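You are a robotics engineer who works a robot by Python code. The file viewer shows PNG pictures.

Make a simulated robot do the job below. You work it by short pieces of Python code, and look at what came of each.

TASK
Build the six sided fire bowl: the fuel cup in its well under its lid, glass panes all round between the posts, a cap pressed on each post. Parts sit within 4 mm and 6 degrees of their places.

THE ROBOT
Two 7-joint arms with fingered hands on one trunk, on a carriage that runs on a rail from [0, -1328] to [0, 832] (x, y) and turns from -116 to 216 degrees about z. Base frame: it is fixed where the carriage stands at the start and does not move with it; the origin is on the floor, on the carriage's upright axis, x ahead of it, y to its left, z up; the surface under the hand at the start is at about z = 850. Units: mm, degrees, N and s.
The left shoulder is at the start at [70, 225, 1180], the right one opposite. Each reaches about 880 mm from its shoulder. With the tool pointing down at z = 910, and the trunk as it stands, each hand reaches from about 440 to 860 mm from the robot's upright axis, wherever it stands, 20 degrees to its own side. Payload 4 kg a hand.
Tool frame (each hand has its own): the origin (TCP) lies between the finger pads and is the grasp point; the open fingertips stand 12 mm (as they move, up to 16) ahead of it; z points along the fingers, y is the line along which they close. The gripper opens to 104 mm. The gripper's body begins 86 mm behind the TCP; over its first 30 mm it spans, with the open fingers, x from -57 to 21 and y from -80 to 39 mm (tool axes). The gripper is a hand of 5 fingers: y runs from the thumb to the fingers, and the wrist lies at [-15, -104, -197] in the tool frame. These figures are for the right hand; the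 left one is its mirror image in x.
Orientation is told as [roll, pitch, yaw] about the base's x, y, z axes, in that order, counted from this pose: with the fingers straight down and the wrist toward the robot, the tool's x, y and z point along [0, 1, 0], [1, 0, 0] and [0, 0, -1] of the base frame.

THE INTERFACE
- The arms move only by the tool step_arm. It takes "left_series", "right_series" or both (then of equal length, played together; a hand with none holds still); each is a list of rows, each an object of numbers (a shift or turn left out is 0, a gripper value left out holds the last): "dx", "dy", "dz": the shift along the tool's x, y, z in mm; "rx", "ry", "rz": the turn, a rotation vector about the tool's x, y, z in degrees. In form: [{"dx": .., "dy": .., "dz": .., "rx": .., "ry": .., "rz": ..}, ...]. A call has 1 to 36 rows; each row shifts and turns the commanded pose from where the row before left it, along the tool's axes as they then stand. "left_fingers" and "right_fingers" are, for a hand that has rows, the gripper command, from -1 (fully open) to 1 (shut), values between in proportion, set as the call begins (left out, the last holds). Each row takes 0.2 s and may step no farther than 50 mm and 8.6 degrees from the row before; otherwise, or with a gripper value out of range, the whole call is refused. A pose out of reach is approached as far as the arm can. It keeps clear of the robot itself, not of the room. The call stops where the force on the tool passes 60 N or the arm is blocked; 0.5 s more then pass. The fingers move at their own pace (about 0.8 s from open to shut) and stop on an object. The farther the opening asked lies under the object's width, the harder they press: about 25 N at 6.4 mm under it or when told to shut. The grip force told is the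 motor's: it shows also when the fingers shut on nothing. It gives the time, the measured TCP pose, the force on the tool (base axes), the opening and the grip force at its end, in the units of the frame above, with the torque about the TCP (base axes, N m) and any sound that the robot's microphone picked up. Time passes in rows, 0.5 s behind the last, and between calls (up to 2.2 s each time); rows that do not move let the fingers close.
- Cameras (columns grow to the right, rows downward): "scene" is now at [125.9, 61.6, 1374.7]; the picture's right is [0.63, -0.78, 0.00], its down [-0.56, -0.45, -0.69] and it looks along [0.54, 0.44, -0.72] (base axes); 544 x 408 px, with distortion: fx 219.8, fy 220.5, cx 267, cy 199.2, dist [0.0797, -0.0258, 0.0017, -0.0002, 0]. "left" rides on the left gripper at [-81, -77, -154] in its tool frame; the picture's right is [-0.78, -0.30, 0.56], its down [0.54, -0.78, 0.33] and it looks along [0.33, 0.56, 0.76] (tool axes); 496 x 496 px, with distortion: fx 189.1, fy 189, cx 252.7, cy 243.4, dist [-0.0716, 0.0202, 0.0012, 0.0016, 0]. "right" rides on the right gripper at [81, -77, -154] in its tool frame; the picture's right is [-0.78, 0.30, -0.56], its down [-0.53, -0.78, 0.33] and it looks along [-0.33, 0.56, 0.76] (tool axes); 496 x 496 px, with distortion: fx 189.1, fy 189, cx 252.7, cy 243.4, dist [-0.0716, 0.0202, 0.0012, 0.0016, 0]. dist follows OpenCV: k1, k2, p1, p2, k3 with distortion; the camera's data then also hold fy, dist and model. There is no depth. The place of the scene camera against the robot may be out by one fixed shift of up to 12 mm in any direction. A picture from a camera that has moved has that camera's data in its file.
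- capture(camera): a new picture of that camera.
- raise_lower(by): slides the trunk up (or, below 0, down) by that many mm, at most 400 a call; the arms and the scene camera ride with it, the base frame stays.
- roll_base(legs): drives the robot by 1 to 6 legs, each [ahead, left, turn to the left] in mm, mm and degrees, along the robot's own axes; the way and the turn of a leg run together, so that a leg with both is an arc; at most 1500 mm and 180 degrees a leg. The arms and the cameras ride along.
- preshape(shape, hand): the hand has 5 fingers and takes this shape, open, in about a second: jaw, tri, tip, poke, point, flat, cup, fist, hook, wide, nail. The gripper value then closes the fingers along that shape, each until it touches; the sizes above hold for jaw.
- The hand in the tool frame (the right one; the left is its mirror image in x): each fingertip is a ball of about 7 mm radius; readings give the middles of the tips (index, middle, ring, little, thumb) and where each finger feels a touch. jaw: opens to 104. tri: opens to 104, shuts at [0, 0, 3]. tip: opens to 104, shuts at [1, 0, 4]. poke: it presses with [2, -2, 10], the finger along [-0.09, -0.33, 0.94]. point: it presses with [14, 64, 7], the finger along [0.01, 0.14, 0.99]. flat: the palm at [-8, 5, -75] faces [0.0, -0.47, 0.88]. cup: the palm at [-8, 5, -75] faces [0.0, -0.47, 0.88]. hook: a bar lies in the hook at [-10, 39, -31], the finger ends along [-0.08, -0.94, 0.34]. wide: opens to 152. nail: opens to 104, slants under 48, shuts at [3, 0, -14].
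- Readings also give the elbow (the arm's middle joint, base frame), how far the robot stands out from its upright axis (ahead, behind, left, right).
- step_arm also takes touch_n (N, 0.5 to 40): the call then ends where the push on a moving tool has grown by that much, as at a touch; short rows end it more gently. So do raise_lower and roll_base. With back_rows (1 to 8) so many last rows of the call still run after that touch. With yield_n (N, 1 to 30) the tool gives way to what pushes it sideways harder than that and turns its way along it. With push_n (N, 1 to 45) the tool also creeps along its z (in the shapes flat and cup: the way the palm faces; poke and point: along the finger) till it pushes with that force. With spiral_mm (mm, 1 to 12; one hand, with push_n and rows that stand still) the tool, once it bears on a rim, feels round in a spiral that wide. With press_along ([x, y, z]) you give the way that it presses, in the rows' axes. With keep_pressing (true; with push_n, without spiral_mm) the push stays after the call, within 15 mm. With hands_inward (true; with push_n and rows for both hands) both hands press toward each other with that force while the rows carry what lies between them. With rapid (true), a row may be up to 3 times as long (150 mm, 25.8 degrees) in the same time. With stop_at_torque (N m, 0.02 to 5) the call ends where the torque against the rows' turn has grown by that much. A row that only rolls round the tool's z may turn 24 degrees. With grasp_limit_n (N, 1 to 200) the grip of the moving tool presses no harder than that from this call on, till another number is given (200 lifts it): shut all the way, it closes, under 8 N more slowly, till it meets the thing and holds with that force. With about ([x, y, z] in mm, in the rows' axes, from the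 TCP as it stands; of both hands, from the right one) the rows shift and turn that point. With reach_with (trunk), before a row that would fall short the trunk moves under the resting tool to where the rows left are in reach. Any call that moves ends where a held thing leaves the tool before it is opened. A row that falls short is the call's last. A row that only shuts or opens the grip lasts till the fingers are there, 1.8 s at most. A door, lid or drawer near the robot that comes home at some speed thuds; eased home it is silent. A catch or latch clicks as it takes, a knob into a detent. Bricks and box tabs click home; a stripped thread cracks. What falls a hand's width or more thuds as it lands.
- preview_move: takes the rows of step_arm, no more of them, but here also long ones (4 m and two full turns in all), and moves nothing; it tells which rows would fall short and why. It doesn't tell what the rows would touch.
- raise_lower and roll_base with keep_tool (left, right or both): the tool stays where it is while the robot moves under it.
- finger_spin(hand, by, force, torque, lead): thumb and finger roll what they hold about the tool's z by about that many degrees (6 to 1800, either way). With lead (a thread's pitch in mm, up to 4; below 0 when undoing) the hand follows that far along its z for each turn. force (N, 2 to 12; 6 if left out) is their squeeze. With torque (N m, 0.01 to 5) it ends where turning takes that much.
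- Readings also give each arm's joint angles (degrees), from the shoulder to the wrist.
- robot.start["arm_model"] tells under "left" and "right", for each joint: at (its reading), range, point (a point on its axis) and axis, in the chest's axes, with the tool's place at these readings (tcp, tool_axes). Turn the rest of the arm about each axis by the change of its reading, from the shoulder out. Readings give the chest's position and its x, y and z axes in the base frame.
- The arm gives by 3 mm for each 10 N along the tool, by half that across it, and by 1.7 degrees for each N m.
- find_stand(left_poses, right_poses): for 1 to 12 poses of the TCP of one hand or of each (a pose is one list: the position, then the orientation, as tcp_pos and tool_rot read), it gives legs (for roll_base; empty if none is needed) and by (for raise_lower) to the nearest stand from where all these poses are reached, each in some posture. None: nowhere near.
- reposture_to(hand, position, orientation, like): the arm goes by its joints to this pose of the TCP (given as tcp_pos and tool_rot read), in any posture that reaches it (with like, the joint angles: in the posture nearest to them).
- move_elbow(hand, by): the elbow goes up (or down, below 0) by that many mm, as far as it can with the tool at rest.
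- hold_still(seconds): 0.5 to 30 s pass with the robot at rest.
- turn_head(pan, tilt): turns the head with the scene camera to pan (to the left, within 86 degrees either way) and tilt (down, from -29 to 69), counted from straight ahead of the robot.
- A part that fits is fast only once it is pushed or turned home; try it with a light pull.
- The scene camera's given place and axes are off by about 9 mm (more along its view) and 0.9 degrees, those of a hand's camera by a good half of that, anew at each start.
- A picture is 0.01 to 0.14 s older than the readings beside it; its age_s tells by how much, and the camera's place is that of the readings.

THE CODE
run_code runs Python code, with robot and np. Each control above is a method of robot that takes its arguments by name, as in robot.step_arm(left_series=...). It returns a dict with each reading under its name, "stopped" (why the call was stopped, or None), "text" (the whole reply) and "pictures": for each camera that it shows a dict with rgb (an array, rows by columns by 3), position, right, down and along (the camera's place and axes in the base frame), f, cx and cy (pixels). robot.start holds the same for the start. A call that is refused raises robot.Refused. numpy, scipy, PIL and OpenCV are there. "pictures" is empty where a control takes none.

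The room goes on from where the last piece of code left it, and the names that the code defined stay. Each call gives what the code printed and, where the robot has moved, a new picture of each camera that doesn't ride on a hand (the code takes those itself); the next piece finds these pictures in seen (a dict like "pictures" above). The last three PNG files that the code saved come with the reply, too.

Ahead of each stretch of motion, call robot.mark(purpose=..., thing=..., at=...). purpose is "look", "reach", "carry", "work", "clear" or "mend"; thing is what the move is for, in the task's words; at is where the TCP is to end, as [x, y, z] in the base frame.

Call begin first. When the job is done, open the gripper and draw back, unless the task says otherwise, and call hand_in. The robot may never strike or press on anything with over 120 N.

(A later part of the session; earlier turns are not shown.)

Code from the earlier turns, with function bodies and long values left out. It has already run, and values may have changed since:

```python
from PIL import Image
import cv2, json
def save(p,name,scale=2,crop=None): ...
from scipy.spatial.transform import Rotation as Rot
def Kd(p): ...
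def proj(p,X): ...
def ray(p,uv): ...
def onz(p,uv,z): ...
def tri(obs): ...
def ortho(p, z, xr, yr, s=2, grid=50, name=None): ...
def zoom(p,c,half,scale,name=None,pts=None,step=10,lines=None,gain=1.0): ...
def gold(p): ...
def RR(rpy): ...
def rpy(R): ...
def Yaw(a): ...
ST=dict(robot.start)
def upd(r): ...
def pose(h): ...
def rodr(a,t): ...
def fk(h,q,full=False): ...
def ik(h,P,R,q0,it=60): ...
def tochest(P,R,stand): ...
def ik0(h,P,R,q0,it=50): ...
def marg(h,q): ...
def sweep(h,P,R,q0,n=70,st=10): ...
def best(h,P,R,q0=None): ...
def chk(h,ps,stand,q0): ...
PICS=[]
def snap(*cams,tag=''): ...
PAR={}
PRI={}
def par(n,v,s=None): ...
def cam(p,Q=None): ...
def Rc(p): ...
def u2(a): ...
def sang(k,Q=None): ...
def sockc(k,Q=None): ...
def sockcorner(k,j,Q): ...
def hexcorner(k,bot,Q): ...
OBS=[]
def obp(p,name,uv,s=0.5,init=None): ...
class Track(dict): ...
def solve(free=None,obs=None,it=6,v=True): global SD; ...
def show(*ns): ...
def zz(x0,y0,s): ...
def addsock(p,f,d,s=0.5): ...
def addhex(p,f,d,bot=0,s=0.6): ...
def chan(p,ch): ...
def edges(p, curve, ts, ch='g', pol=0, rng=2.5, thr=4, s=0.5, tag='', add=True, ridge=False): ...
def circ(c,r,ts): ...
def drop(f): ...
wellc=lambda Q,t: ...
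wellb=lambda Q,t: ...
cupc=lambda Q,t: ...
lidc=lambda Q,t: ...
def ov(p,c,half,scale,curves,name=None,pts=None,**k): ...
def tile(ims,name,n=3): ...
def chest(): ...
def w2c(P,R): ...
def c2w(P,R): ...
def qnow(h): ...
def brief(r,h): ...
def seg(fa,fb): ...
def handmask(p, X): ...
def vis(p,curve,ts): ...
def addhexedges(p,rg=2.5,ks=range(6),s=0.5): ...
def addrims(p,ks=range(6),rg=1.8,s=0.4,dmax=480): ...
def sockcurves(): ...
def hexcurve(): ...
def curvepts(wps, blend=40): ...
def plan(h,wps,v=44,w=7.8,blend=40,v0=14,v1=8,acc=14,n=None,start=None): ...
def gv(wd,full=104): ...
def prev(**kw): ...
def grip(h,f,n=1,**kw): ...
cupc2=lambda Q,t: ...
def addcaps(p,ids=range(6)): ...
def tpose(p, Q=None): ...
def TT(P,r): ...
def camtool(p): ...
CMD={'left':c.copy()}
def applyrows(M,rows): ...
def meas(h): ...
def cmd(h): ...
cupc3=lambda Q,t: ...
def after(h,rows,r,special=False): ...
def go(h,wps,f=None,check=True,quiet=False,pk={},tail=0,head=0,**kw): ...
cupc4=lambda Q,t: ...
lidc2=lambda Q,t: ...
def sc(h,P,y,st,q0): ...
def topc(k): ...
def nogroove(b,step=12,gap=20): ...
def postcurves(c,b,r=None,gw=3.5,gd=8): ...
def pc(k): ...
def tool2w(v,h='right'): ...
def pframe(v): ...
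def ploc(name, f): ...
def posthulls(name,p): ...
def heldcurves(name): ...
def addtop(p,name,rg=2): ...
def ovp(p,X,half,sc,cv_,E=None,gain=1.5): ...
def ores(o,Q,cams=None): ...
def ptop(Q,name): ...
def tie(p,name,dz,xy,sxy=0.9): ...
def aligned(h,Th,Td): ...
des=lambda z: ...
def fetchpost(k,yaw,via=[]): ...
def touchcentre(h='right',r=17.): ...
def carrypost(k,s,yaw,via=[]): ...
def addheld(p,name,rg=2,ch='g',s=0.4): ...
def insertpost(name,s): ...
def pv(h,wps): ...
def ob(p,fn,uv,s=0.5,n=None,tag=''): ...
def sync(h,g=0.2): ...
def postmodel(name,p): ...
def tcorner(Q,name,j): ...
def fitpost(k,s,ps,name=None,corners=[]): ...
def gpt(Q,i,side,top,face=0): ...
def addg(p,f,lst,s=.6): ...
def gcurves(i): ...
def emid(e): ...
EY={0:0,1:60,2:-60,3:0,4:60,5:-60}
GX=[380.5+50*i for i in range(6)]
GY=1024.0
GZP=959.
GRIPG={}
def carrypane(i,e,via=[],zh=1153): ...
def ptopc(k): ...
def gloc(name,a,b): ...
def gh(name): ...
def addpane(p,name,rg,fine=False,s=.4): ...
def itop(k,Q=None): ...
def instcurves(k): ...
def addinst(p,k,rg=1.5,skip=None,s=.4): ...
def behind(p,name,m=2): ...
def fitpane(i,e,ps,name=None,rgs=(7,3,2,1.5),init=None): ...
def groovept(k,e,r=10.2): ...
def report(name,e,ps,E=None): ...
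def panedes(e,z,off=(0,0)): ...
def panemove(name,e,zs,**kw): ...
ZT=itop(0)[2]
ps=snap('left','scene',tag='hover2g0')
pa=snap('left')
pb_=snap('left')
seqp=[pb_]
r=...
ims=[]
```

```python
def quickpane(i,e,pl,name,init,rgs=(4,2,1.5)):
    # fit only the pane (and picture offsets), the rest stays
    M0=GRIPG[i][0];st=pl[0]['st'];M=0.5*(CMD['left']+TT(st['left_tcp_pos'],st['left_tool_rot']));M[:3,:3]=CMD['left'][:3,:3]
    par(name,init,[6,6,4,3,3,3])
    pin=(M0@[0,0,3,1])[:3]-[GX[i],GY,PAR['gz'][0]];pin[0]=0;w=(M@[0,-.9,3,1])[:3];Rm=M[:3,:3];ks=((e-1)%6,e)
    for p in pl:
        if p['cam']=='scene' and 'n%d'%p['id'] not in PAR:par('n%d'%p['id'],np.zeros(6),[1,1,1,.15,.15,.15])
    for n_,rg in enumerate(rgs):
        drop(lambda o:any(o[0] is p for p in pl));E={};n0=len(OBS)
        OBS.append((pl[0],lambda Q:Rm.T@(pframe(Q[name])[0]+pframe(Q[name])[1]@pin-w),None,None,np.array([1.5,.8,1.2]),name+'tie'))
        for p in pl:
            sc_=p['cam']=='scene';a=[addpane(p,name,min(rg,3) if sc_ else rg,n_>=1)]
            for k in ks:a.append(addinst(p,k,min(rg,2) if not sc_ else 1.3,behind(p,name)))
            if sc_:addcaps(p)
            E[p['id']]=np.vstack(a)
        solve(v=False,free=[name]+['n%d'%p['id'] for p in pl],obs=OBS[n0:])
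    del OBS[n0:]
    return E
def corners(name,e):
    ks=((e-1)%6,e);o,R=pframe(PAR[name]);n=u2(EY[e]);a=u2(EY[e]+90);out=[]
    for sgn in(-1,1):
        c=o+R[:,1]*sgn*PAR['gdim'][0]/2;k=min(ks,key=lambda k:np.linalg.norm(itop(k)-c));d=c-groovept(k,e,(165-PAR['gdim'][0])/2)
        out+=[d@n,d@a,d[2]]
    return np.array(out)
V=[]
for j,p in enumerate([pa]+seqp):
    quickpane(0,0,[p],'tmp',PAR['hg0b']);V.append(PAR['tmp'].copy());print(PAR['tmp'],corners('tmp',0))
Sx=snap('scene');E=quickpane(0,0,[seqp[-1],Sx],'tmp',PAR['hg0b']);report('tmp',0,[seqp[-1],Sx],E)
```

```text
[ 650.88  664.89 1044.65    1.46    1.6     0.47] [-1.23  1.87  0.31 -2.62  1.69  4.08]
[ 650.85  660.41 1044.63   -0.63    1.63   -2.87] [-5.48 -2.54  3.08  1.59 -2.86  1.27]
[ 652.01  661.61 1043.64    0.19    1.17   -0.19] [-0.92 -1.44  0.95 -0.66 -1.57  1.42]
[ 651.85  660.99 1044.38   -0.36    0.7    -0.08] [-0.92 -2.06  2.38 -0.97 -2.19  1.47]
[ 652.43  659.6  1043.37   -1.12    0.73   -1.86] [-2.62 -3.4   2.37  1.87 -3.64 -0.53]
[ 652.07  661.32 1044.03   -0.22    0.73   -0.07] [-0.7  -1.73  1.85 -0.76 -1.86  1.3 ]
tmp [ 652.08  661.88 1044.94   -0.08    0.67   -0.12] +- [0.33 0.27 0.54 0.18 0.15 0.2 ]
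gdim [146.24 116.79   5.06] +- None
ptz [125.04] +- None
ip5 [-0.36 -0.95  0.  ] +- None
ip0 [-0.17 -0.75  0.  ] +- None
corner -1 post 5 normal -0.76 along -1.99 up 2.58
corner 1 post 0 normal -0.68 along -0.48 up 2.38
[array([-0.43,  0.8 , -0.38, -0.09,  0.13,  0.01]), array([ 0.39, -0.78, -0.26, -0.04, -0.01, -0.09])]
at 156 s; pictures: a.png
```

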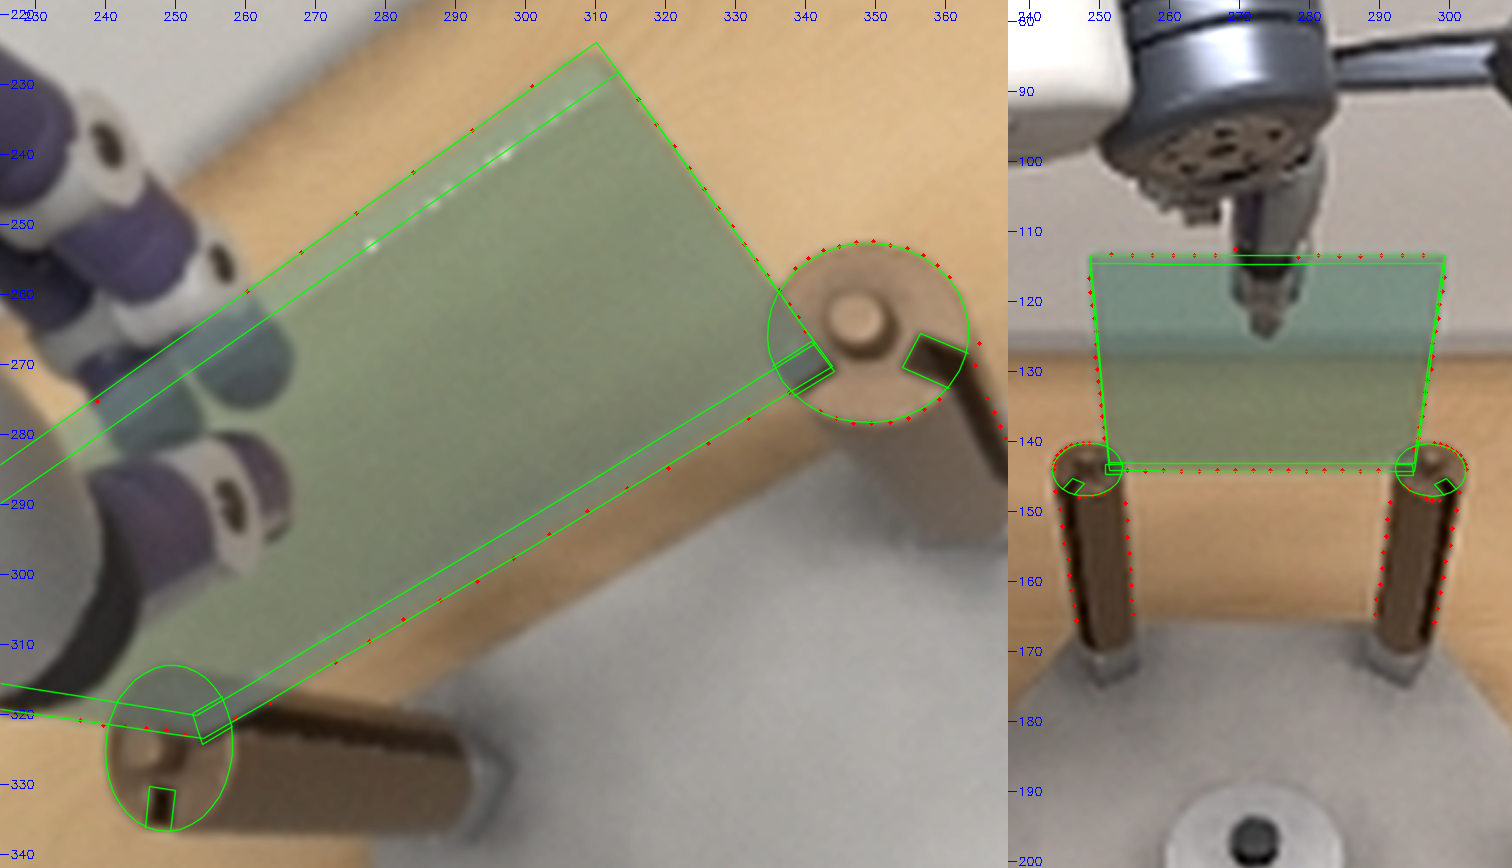

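```python
par('hg0c',[652.05,661.4,1044.6,-.15,.75,-.15])
robot.mark(purpose='carry',thing='glass pane',at=[653,663,1026])
def panerows(name,e,zs,steps):
    Th=TT(*pframe(PAR[name]));M=CMD['left'].copy();rows=[];z=PAR[name][2];zl=[]
    for zt,st in zip(zs,steps):
        n=max(1,int(np.ceil((z-zt)/st-1e-6)));zl+=list(np.linspace(z,zt,n+1)[1:]);z=zt
    for z in zl:
        N=TT(*pframe(panedes(e,z)))@np.linalg.inv(Th)@CMD['left'];D=np.linalg.inv(M)@N;M=N
        rows.append(dict(zip(('dx','dy','dz','rx','ry','rz'),[round(float(a),3) for a in(*D[:3,3],*np.degrees(Rot.from_matrix(D[:3,:3]).as_rotvec()))])))
    return rows
def run(h,rows,**kw):
    r=upd(robot.step_arm(**{h+'_series':rows},**kw));d,dr=after(h,rows,r,any(k in kw for k in('push_n','yield_n')));brief(r,h);print('    meas-cmd',d,dr);return r
Z0=cmd('left')[0][2]
rows=panerows('hg0c',0,[1044.4,1037,918],[1,1.5,5]);print(len(rows))
r=run('left',rows,touch_n=4)
p1,p2=snap('left','scene',tag='g0in')
Image.fromarray(np.hstack([zoom(p1,(297,280),(72,62),7,gain=1.3),zoom(p2,(273,150),(36,62),7,gain=1.3)])).save('a.png')
```

```text
30
t 162.9 stop: stopped in row 30 (left hand): the force on the tool changed by as much as was asked; the commanded pose now lies on the row's line, as far along as the tool got | left [654.4, 664.5, 1024.8] [-0.7, -3.9, -3.2] F [-0.6, -2.2, -1.2] T [-0.03, 0.02, 0.0] w 2.4 g 14.5
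    left_fingertips: [[-8.1, 6.9, 3.8], [10.0, 5.6, 4.5], [24.3, -4.0, -65.4], [37.2, -5.1, -71.7], [-0.2, -8.8, 1.4]]
    left_touch: [[-8.4, 2.1, 4.3], [10.1, 0.8, 2.8], -, -, [0.3, -3.2, 3.5]]
    left_joint angles: [73.3, 13.1, -101.3, 74.1, 34.7, -57.5, 81.8]
    left joints allow a turn about the tool's z of: [40.0, -80.0]
    stopped in row 30 (left hand): the force on the tool changed by as much as was asked; the commanded pose now lies on the row's line, as far along as the tool got
    meas-cmd [ 0.52 -0.84 -0.03] [-0.09  0.1  -0.07]
at 163 s; pictures: scene, a.png
```

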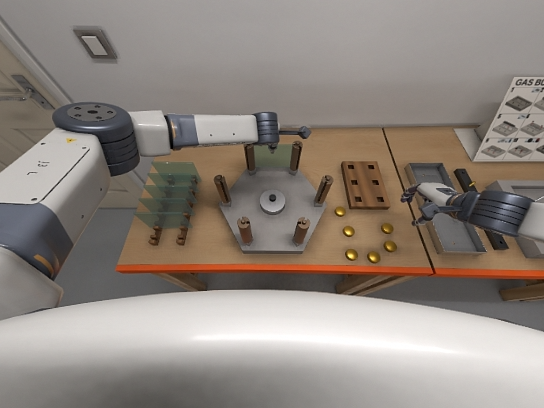

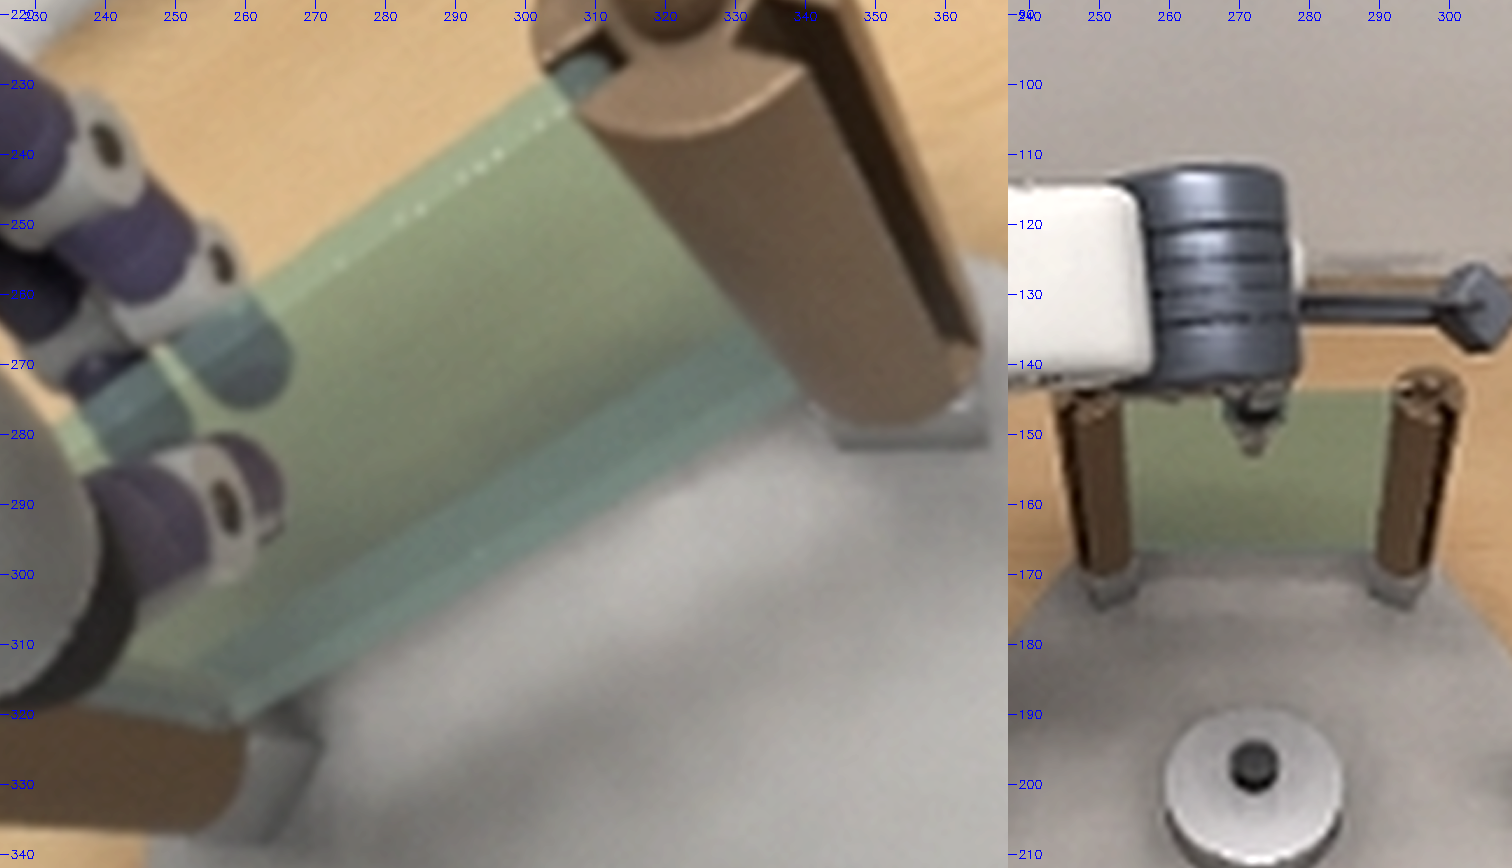

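```python
def fetchpane(i,via=[]):
    P,R=cmd('left');y0=rpy(R)[2]
    robot.mark(purpose='clear',thing='glass pane',at=[P[0],P[1],1085])
    go('left',[([P[0],P[1],P[2]+20],R)],f=gv(26),head=2,quiet=True,pk=dict(v0=8,v1=14))
    robot.mark(purpose='reach',thing='glass pane',at=[GX[i],GY,GZP])
    go('left',[([P[0],P[1],1110],y0)]+via+[([GX[i],GY,1090],0),([GX[i],GY,GZP],0)],pk=dict(blend=[35]+[60]*len(via)+[55],v1=5,acc=11));sync('left')
    p=snap('left',tag='preg%d'%i);ov(p,(290,270),(90,75),5.3,gcurves(i),'b.png',gain=1.3);return p
def carrypane(i,e,via=[],zh=1151,F=14):
    grip('left',1.0,grasp_limit_n=F);P,R=cmd('left');GRIPG[i]=(CMD['left'].copy(),snap('left',tag='gripg%d'%i));m=emid(e)
    robot.mark(purpose='carry',thing='glass pane',at=[m[0],m[1],1026])
    go('left',[([P[0],P[1],1185],0)]+via+[([m[0],m[1],1185],EY[e]),([m[0],m[1],zh],EY[e])],pk=dict(blend=[70]+[70]*len(via)+[20],v0=7,acc=9));sync('left')
    return snap('left','scene',tag='hoverg%d'%i)
L26=fetchpane(1)
S26=snap('scene');zoom(S26,(240,190),(110,70),6,'s.png');
```

```text
t 168.9 stop: None | left [432.0, 1025.9, 957.7] [-0.2, -0.2, -0.2] F [1.2, 0.6, 0.5] T [-0.01, 0.0, -0.03] w 26.6 g 0.2
    left_fingertips: [[-8.0, 19.4, 4.7], [9.3, 19.8, 3.8], [24.4, -7.0, -54.6], [36.5, -7.9, -61.5], [0.0, -20.8, 2.8]]
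    left_joint angles: [62.5, 75.0, -112.1, 114.1, 6.6, -38.1, 91.0]
    left joints allow a turn about the tool's z of: [40.0, -130.0]
    meas-cmd [ 1.5  1.9 -1.3] [-0.2 -0.2 -0.2]
at 169 s; pictures: scene, b.png, s.png
```

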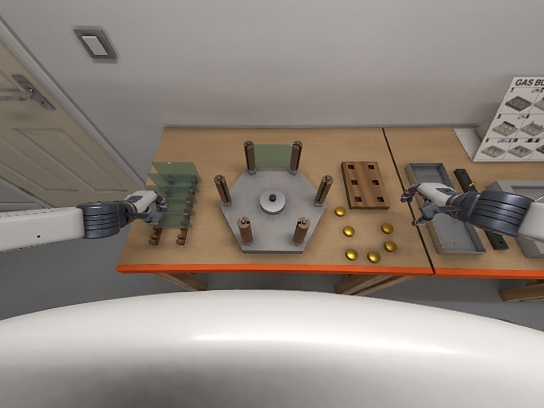

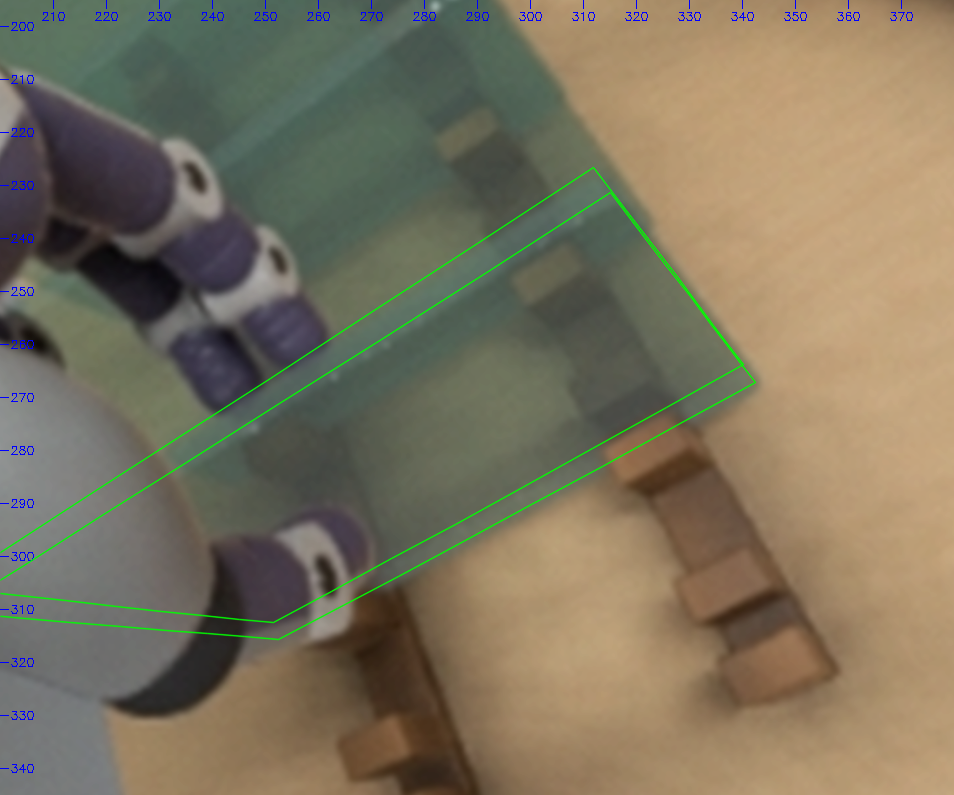

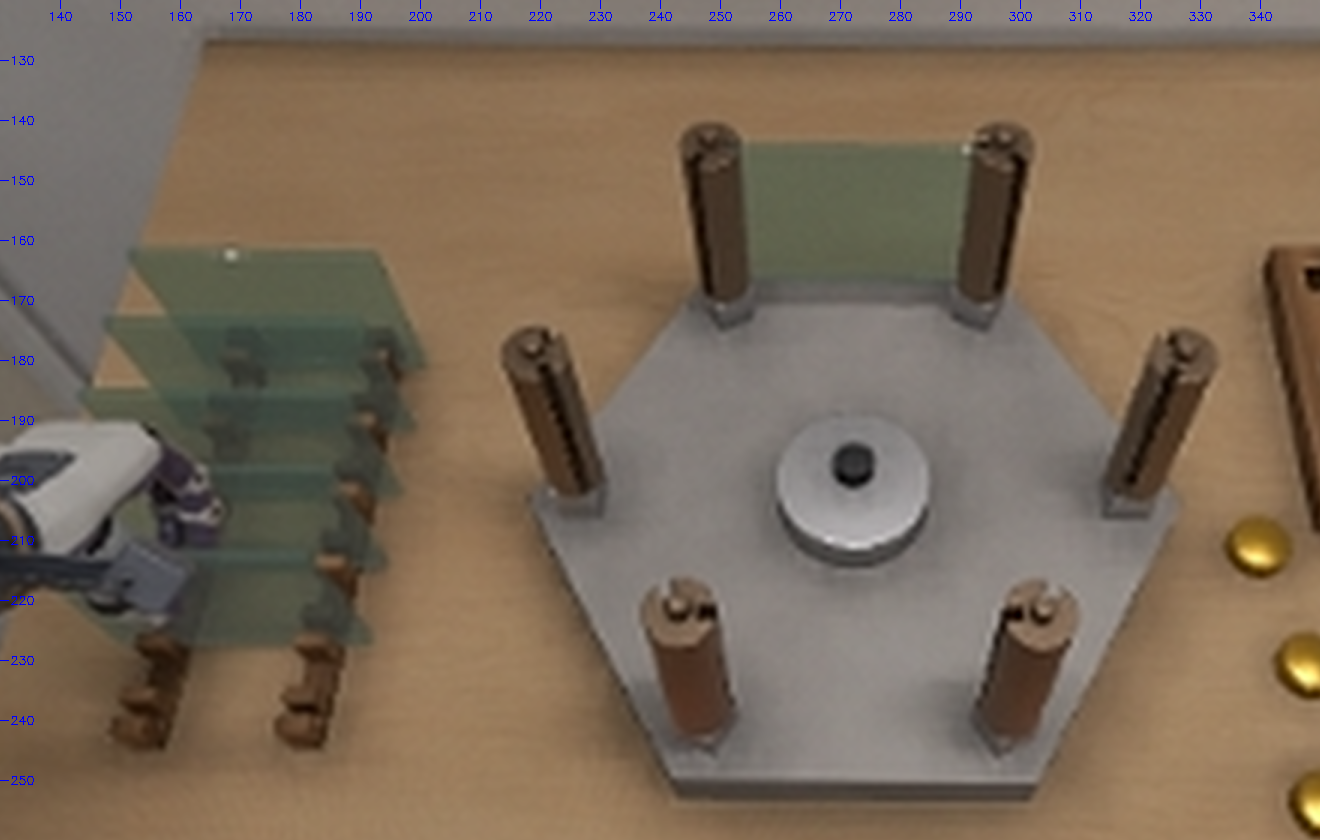

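```python
def measurepane(i,e,ps,name=None,init=None,rgs=(7,3,2,1.5)):
    name=name or 'hg%d'%i
    if init is None:
        Tn=CMD['left']@np.linalg.inv(GRIPG[i][0])@TT([GX[i],GY,PAR['gz'][0]],np.eye(3));init=[*Tn[:3,3],0,0,EY[e]]
    E=quickpane(i,e,ps,name,init,rgs);report(name,e,ps,E);print('corners',corners(name,e),ST['left_fingertips'][:2])
ps=carrypane(1,1)
measurepane(1,1,ps)
```

```text
t 170.7 stop: None | left [432.2, 1025.8, 957.5] [-0.2, -0.3, -0.2] F [0.6, 0.0, 0.0] T [0.0, 0.0, -0.02] w 1.3 g 13.7
    left_mean force: [0.08, -0.21, 0.03]
    left_fingertips: [[-7.8, 4.7, 3.9], [8.5, 5.0, 3.9], [25.6, -6.9, -59.3], [35.8, -8.6, -65.7], [0.2, -11.2, 3.3]]
    left_touch: [[-8.5, 1.5, 5.3], [8.9, 1.0, 3.2], -, -, [-0.6, -5.0, 2.2]]
    left_joint angles: [62.5, 75.0, -112.0, 114.1, 6.5, -38.1, 91.0]
    left joints allow a turn about the tool's z of: [40.0, -130.0]
t 174.6 stop: None | left [582.2, 788.9, 1150.9] [0.1, 0.0, 60.1] F [-0.6, -0.2, -2.8] T [-0.03, 0.0, -0.04] w 1.0 g 13.6
    left_fingertips: [[-7.8, 4.7, 3.9], [7.6, 5.2, 3.4], [25.1, -4.1, -64.8], [36.8, -4.8, -70.6], [-0.1, -9.7, 3.0]]
    left_touch: [[-7.9, 0.9, 3.6], [7.5, 1.2, 2.8], -, -, [0.6, -5.1, 3.5]]
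    left_joint angles: [90.6, 20.1, -103.4, 91.2, 63.0, -102.0, 132.0]
    left joints allow a turn about the tool's z of: [270.0, -60.0]
    meas-cmd [ 0.5   1.21 -0.1 ] [0.05 0.09 0.1 ]
hg1 [ 577.86  784.03 1048.89   -1.79    2.95   59.31] +- [0.27 0.27 0.58 0.14 0.18 0.15]
gdim [146.24 116.79   5.06] +- None
ptz [125.04] +- None
ip0 [-0.17 -0.75  0.  ] +- None
ip1 [0. 0. 0.] +- None
corner -1 post 0 normal -5.31 along 0.91 up 4.37
corner 1 post 1 normal -4.16 along 2.33 up 8.51
[array([ 0.8 ,  0.04, -0.08, -0.02, -0.05, -0.13]), array([-0.01, -0.84, -0.53, -0.06, -0.  , -0.04])]
corners [-5.3   1.73  4.37 -4.16  1.51  8.51] [[-7.8, 4.7, 3.9], [7.6, 5.2, 3.4]]
at 175 s; pictures: scene, a.png
```

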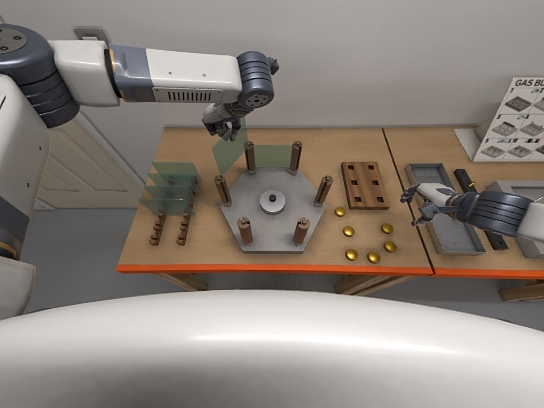

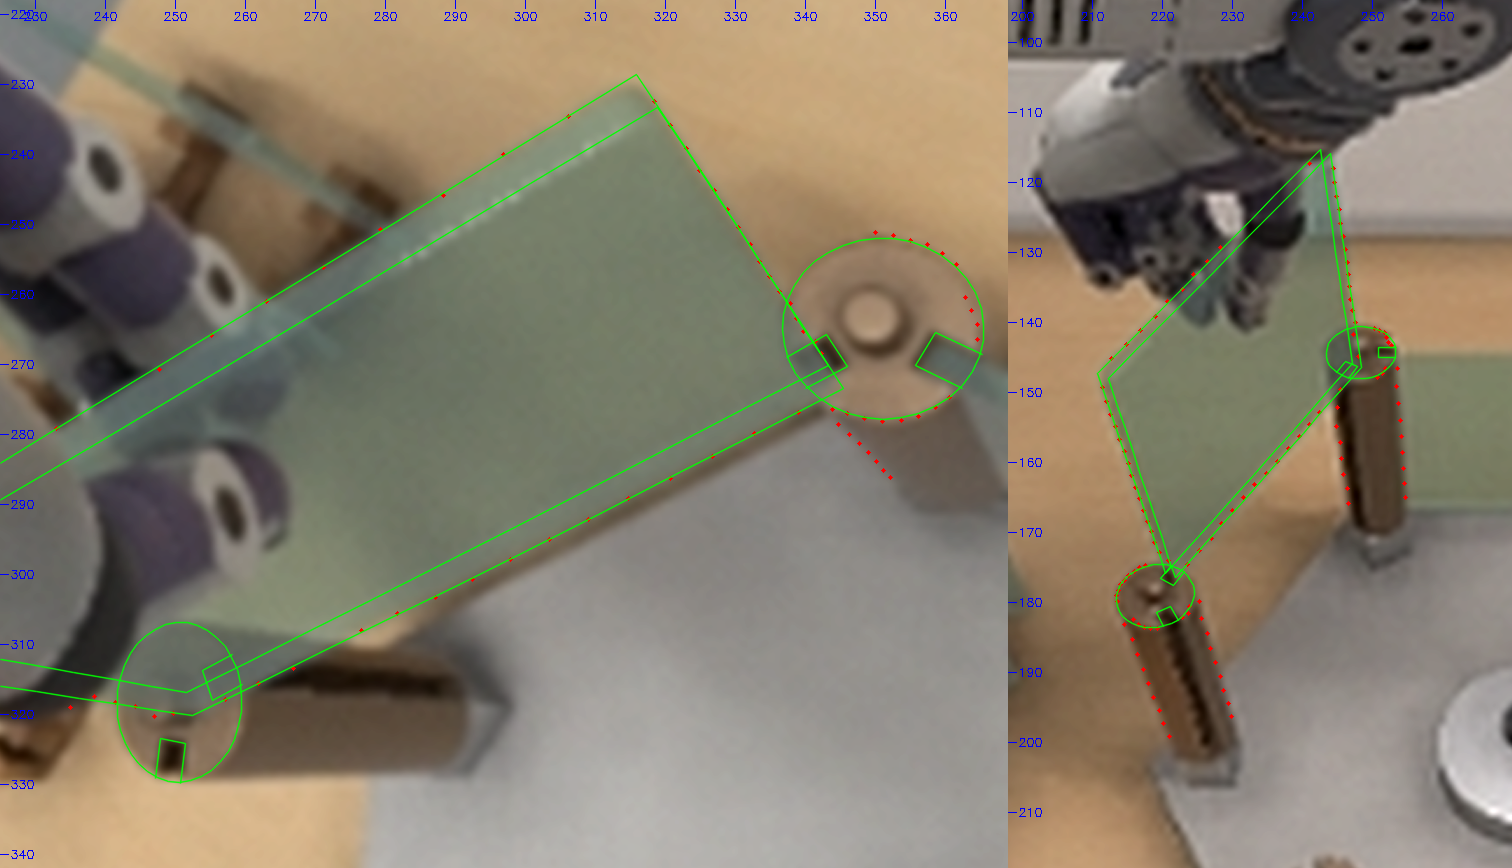

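```python
def handmask(p,X):
    if p['cam']=='scene':return np.zeros(len(X),bool)
    uv=proj(cam(p),X);u=uv[:,0].copy()
    if p['cam']=='right':u=505.4-u
    if p['st'][p['cam']+'_width']<12: poly=[(0,275),(60,278),(140,225),(180,200),(205,202),(240,228),(270,262),(270,298),(248,307),(236,322),(215,322),(175,310),(165,360),(132,392),(120,440),(60,496),(0,496)]
    else: poly=[(0,275),(60,278),(140,225),(180,200),(205,202),(255,225),(275,262),(292,340),(280,360),(240,352),(180,325),(165,360),(132,392),(120,440),(60,496),(0,496)]
    poly=np.array(poly,np.float32)
    return np.array([cv2.pointPolygonTest(poly,(float(a),float(b)),False)>=0 for a,b in zip(u,uv[:,1])])
def quickpane(i,e,pl,name,init,rgs=(4,2,1.5)):
    M0=GRIPG[i][0];st=pl[0]['st'];M=0.5*(CMD['left']+TT(st['left_tcp_pos'],st['left_tool_rot']));M[:3,:3]=CMD['left'][:3,:3]
    par(name,init,[6,6,4,3,3,3])
    pin=(M0@[0,0,3,1])[:3]-[GX[i],GY,PAR['gz'][0]];pin[0]=0;w=(M@[0,-1.5,3,1])[:3];Rm=M[:3,:3];ks=((e-1)%6,e)
    for k in ks:PRI['ip%d'%k]=(PAR['ip%d'%k]*.5,np.array([.5,.5,2]))
    for p in pl:
        if p['cam']=='scene' and 'n%d'%p['id'] not in PAR:par('n%d'%p['id'],np.zeros(6),[1,1,1,.15,.15,.15])
    for n_,rg in enumerate(rgs):
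        drop(lambda o:any(o[0] is p for p in pl));E={};n0=len(OBS)
        OBS.append((pl[0],lambda Q:Rm.T@(pframe(Q[name])[0]+pframe(Q[name])[1]@pin-w),None,None,np.array([1.5,1.,1.2]),name+'tie'))
        for p in pl:
            sc_=p['cam']=='scene';a=[addpane(p,name,min(rg,3) if sc_ else rg,n_>=1)]
            for k in ks:a.append(addinst(p,k,min(rg,2) if not sc_ else 1.3,behind(p,name)))
            if sc_:addcaps(p)
            E[p['id']]=np.vstack(a)
        solve(v=False,free=[name]+['n%d'%p['id'] for p in pl]+['ip%d'%k for k in ks],obs=OBS[n0:])
    del OBS[n0:]
    return E
measurepane(1,1,ps)
panemove('hg1',1,[ZT+4],pk=dict(v=6,v0=4,v1=3,acc=2,w=1.5))
ps=snap('left','scene',tag='hover2g1')
measurepane(1,1,ps,'hg1b',init=panedes(1,ZT+4),rgs=(4,2,1.5))
```

```text
hg1 [ 577.56  784.23 1049.21   -1.76    2.93   59.4 ] +- [0.31 0.31 0.57 0.14 0.18 0.15]
gdim [146.24 116.79   5.06] +- None
ptz [125.04] +- None
ip0 [-0.52  0.02  0.  ] +- [0.3  0.33 2.  ]
ip1 [ 0.07 -0.18  0.  ] +- [0.34 0.34 2.  ]
corner -1 post 0 normal -5.62 along 0.58 up 4.69
corner 1 post 1 normal -4.15 along 2.84 up 8.82
[array([ 0.67,  0.32, -0.02, -0.01, -0.05, -0.05]), array([ 0.15, -0.74, -0.61, -0.07, -0.  , -0.01])]
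corners [-5.62  1.4   4.69 -4.15  2.02  8.82] [[-7.8, 4.7, 3.9], [7.6, 5.2, 3.4]]
t 175.9 stop: None | left [581.0, 790.5, 1147.7] [-1.4, -3.0, 60.5] F [0.0, 0.5, -2.2] T [0.03, 0.01, 0.02] w 1.0 g 14.0
    left_fingertips: [[-7.8, 4.7, 3.9], [7.6, 5.2, 3.4], [25.1, -4.1, -64.8], [36.8, -4.8, -70.6], [-0.1, -9.7, 3.0]]
    left_touch: [[-8.3, 1.2, 3.9], [8.4, 1.6, 2.6], -, -, [0.0, -4.4, 2.9]]
    left_joint angles: [90.3, 19.2, -104.5, 92.4, 60.6, -103.4, 135.2]
    left joints allow a turn about the tool's z of: [110.0, -50.0]
    meas-cmd [ 0.48  2.33 -1.18] [ 0.13  0.2  -0.08]
hg1b [ 580.82  788.07 1046.2     0.28    0.54   59.95] +- [0.33 0.32 0.6  0.15 0.18 0.15]
gdim [146.24 116.79   5.06] +- None
ptz [125.04] +- None
ip0 [-0.29  0.22  0.  ] +- [0.31 0.33 2.  ]
ip1 [-0.11  0.07  0.  ] +- [0.34 0.33 2.  ]
corner -1 post 0 normal -0.18 along -0.25 up 2.98
corner 1 post 1 normal -0.10 along 1.69 up 4.52
[array([-0.27,  0.12, -1.2 , -0.02,  0.05, -0.13]), array([ 0.25, -0.52, -0.47, -0.11, -0.01,  0.04])]
corners [-0.18  0.57  2.98 -0.1   0.87  4.52] [[-7.8, 4.7, 3.9], [7.6, 5.2, 3.4]]
at 176 s; pictures: scene, a.png
```

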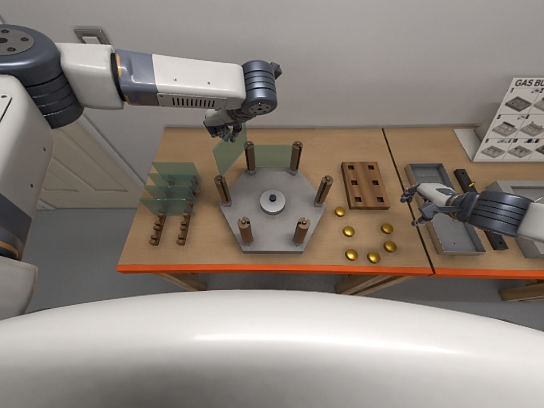

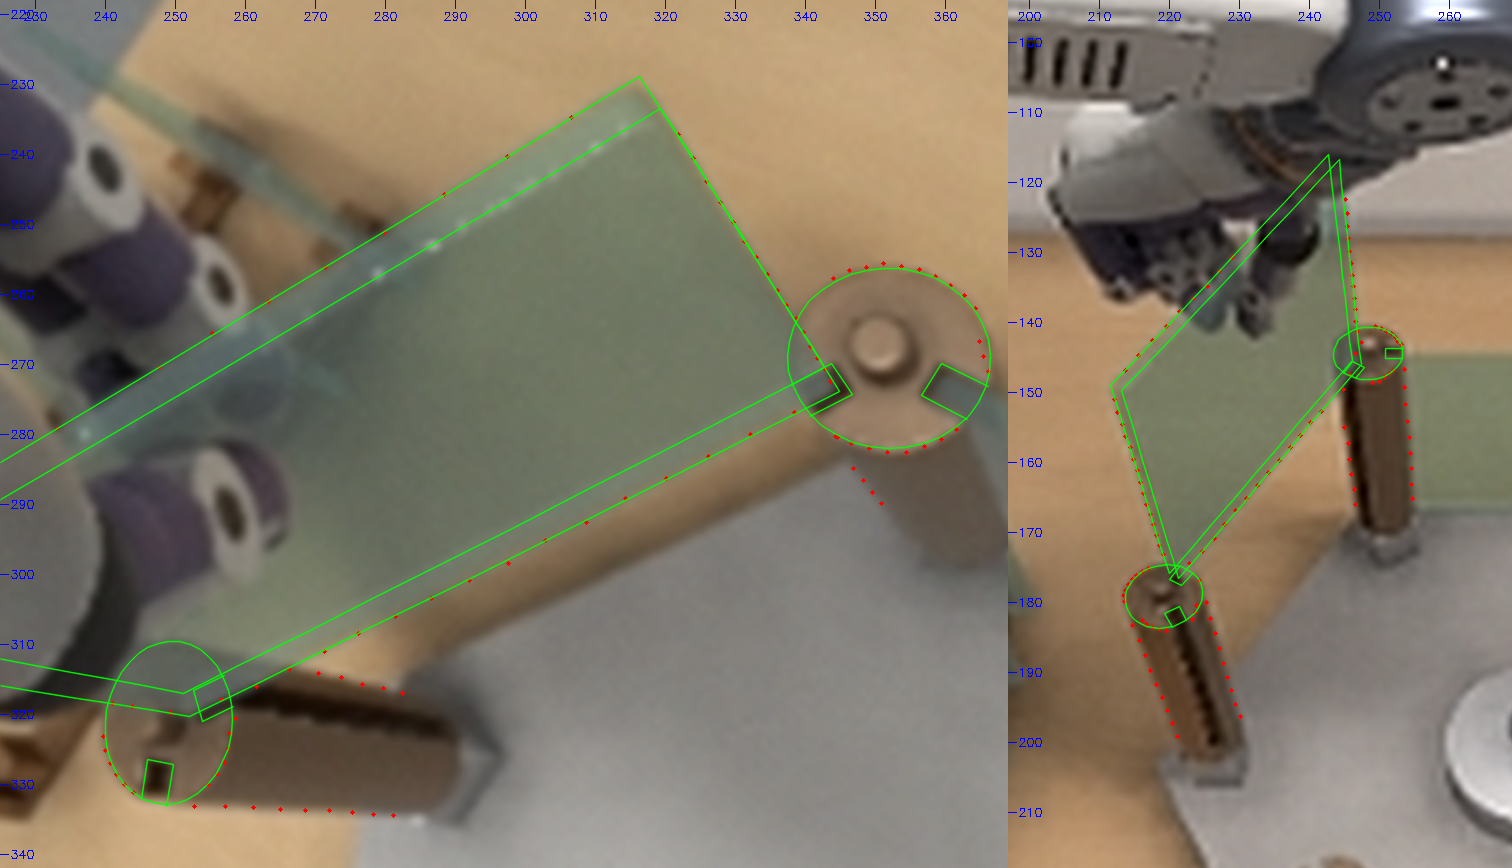

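```python
def insertpane(name,e):
    z0=PAR[name][2];c0=cmd('left')[0][2]
    rows=panerows(name,e,[z0-1,1038,917],[1,2,5]);r=run('left',rows,touch_n=4)
    zb=z0-(c0-cmd('left')[0][2]);print('pane bottom at',zb)
    p1,p2=snap('left','scene',tag=name+'in')
    Image.fromarray(np.hstack([zoom(p1,(297,280),(72,62),7,gain=1.3),zoom(p2,proj(cam(p2),emid(e)+[0,0,70]),(36,62),7,gain=1.3)])).save('c.png')
    return zb
zb=insertpane('hg1b',1)
if zb<925.5: fetchpane(2)
```

```text
t 180.8 stop: stopped in row 22 (left hand): the force on the tool changed by as much as was asked; the commanded pose now lies on the row's line, as far along as the tool got | left [580.5, 786.5, 1067.8] [-2.2, -2.9, 60.5] F [0.5, -1.8, -1.5] T [-0.05, 0.01, -0.05] w 0.5 g 14.1
    left_fingertips: [[-8.6, 3.7, 3.5], [8.9, 7.8, 4.8], [25.0, -4.6, -63.9], [36.8, -4.8, -70.6], [-0.1, -9.7, 3.0]]
    left_touch: [[-9.4, 0.4, 3.7], [9.2, 2.9, 4.0], -, -, [-1.5, -5.4, 2.9]]
    left_joint angles: [82.5, 17.3, -108.1, 87.8, 54.2, -97.4, 138.2]
    left joints allow a turn about the tool's z of: [110.0, -60.0]
    stopped in row 22 (left hand): the force on the tool changed by as much as was asked; the commanded pose now lies on the row's line, as far along as the tool got
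    meas-cmd [ 0.19 -1.87 -0.02] [-0.08  0.09 -0.16]
pane bottom at 965.1451719095749
at 181 s; pictures: scene, c.png
```

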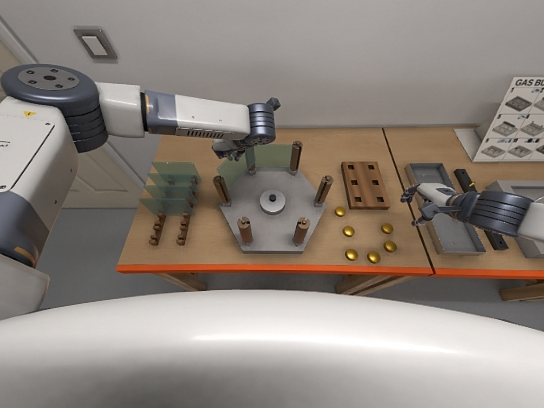

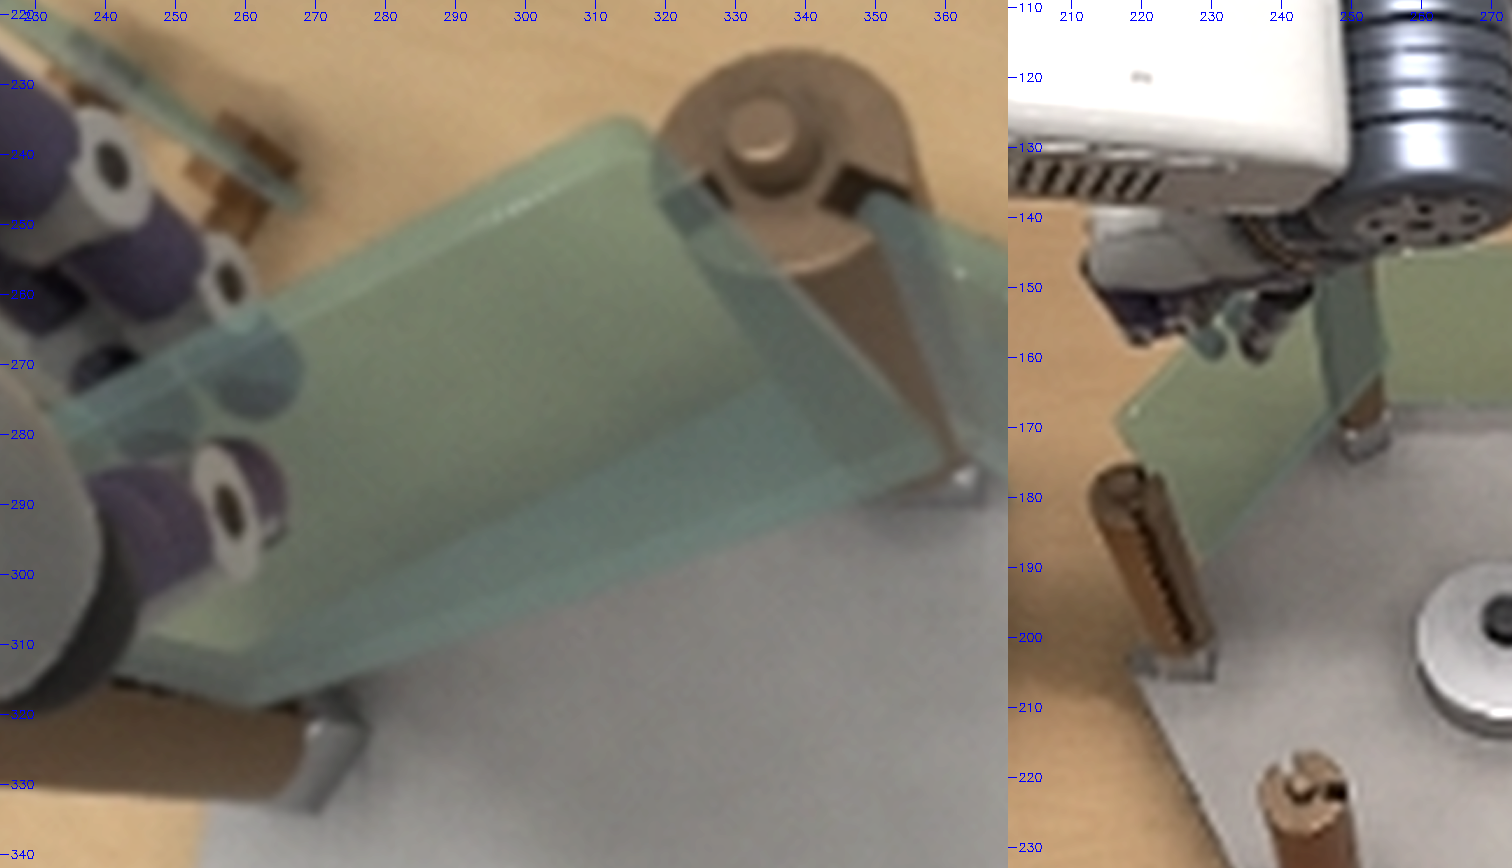

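```python
pl=[p for p in PICS if p['tag']=='hg1bin']
par('tmp',[583,775,966,-6,0,52],[20,20,10,10,10,10])
n0=len(OBS)
for a,uv in(((0,-1,1),(316.5,234.5)),((0,-1,0),(360.5,283.5)),((0,1,0),(260.5,317.5))):ob(pl[0],lambda Q,a=a:gloc('tmp',a,a)(Q,np.array([0.])),uv,1.5,tag='tmp')
for a,uv in(((0,1,1),(216,169)),((0,-1,0),(255,161))):ob(pl[1],lambda Q,a=a:gloc('tmp',a,a)(Q,np.array([0.])),uv,1,tag='tmp')
solve(free=['tmp'],obs=OBS[n0:]);del OBS[n0:];print(PAR['tmp'])
v=PAR['tmp'].copy();E=quickpane(1,1,pl,'tmp',v,(3,2,1.5));report('tmp',1,pl,E)
```

```text
rms 0.36 n 10
[583.   769.84 964.1  -10.    -0.19  51.14]
tmp [584.01 767.87 966.25  -9.57  -1.71  51.25] +- [0.34 0.39 0.67 0.18 0.18 0.18]
gdim [146.24 116.79   5.06] +- None
ptz [125.04] +- None
ip0 [1.01 0.33 0.  ] +- [0.35 0.34 2.  ]
ip1 [-1.3   0.69  0.  ] +- [0.38 0.38 2.  ]
corner -1 post 0 normal -27.24 along -10.69 up -66.91
corner 1 post 1 normal -5.53 along -13.88 up -85.51
[array([ 0.35, -0.28, -1.34, -0.07, -0.02, -0.1 ]), array([ 0.37, -0.66, -0.8 , -0.11, -0.01, -0.1 ])]
at 181 s; pictures: a.png
```

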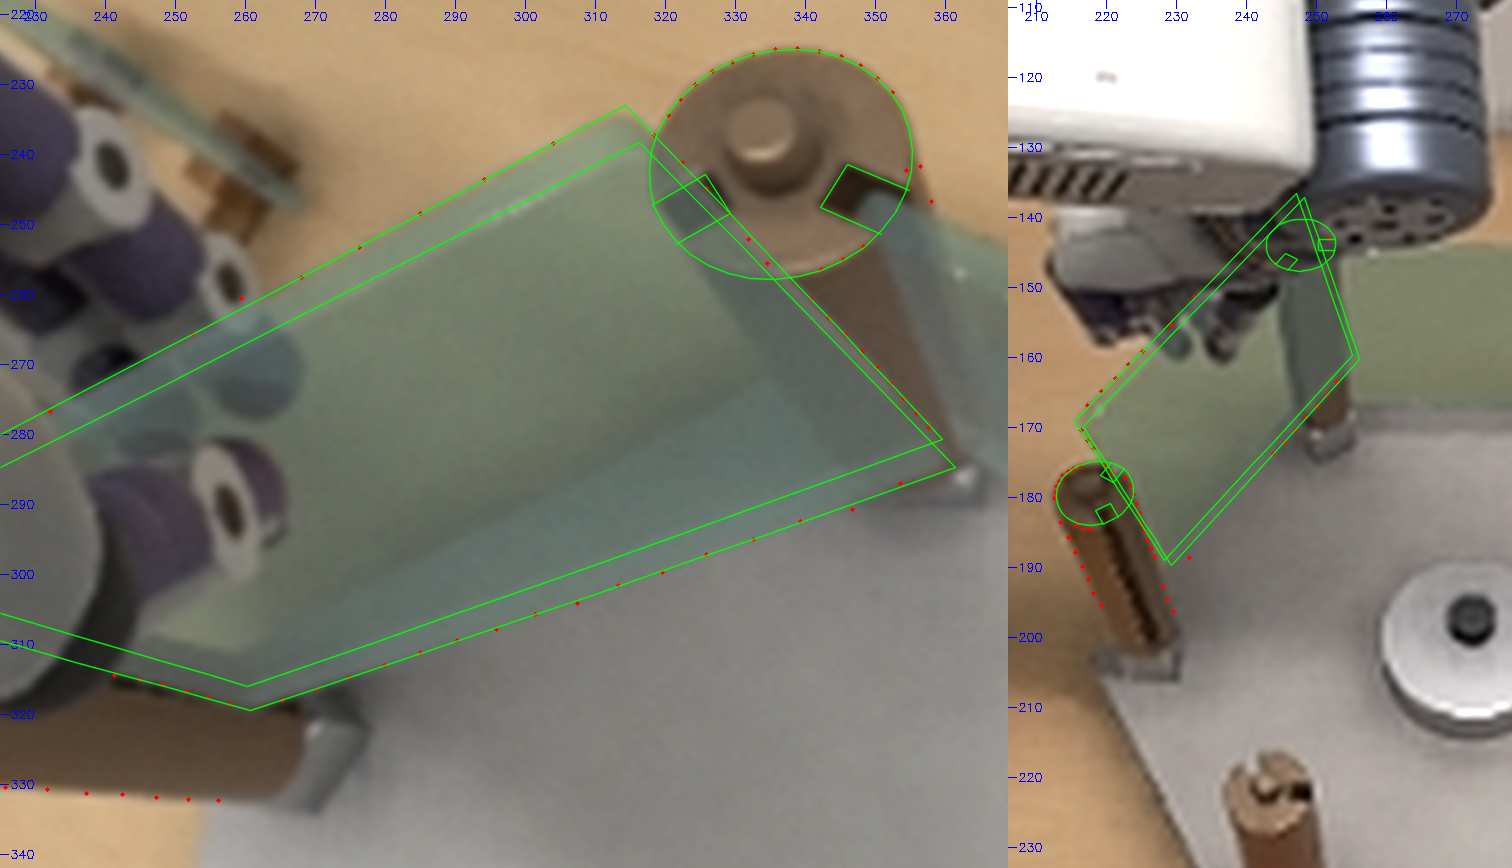

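```python
P,R=cmd('left');gp=groovept(1,1);Rz=rodr([0,0,1],np.radians(-5));P1=gp+Rz@(P-gp)
robot.mark(purpose='mend',thing='glass pane',at=[P1[0],P1[1],P1[2]+98])
r=go('left',[(P1+[0,0,5],Rz@R),(P1+[0,0,98],Rz@R)],pk=dict(v=5,v0=3,v1=4,acc=1,blend=3,w=2),touch_n=5)
ps=snap('left','scene',tag='g1out')
Image.fromarray(np.hstack([zoom(ps[0],(297,280),(72,62),7,gain=1.3),zoom(ps[1],proj(cam(ps[1]),emid(1)+[0,0,120]),(36,62),7,gain=1.3)])).save('c.png')
```

```text
t 185.6 stop: None | left [576.3, 784.1, 1164.3] [-2.2, -2.8, 56.0] F [-0.6, -0.3, -2.4] T [0.01, -0.01, 0.0] w 0.6 g 13.7
    left_fingertips: [[-8.1, 5.1, 4.0], [8.0, 5.0, 3.6], [25.0, -4.6, -63.9], [36.8, -4.8, -70.6], [-1.5, -11.3, 3.3]]
    left_touch: [[-7.7, 1.2, 3.6], [8.0, -0.5, 3.0], -, -, [-0.2, -5.2, 3.2]]
    left_joint angles: [91.9, 20.7, -103.1, 96.2, 59.7, -103.3, 132.4]
    left joints allow a turn about the tool's z of: [110.0, -50.0]
    meas-cmd [-0.62  1.04 -1.52] [-0.15  0.15  0.34]
at 186 s; pictures: scene, c.png
```

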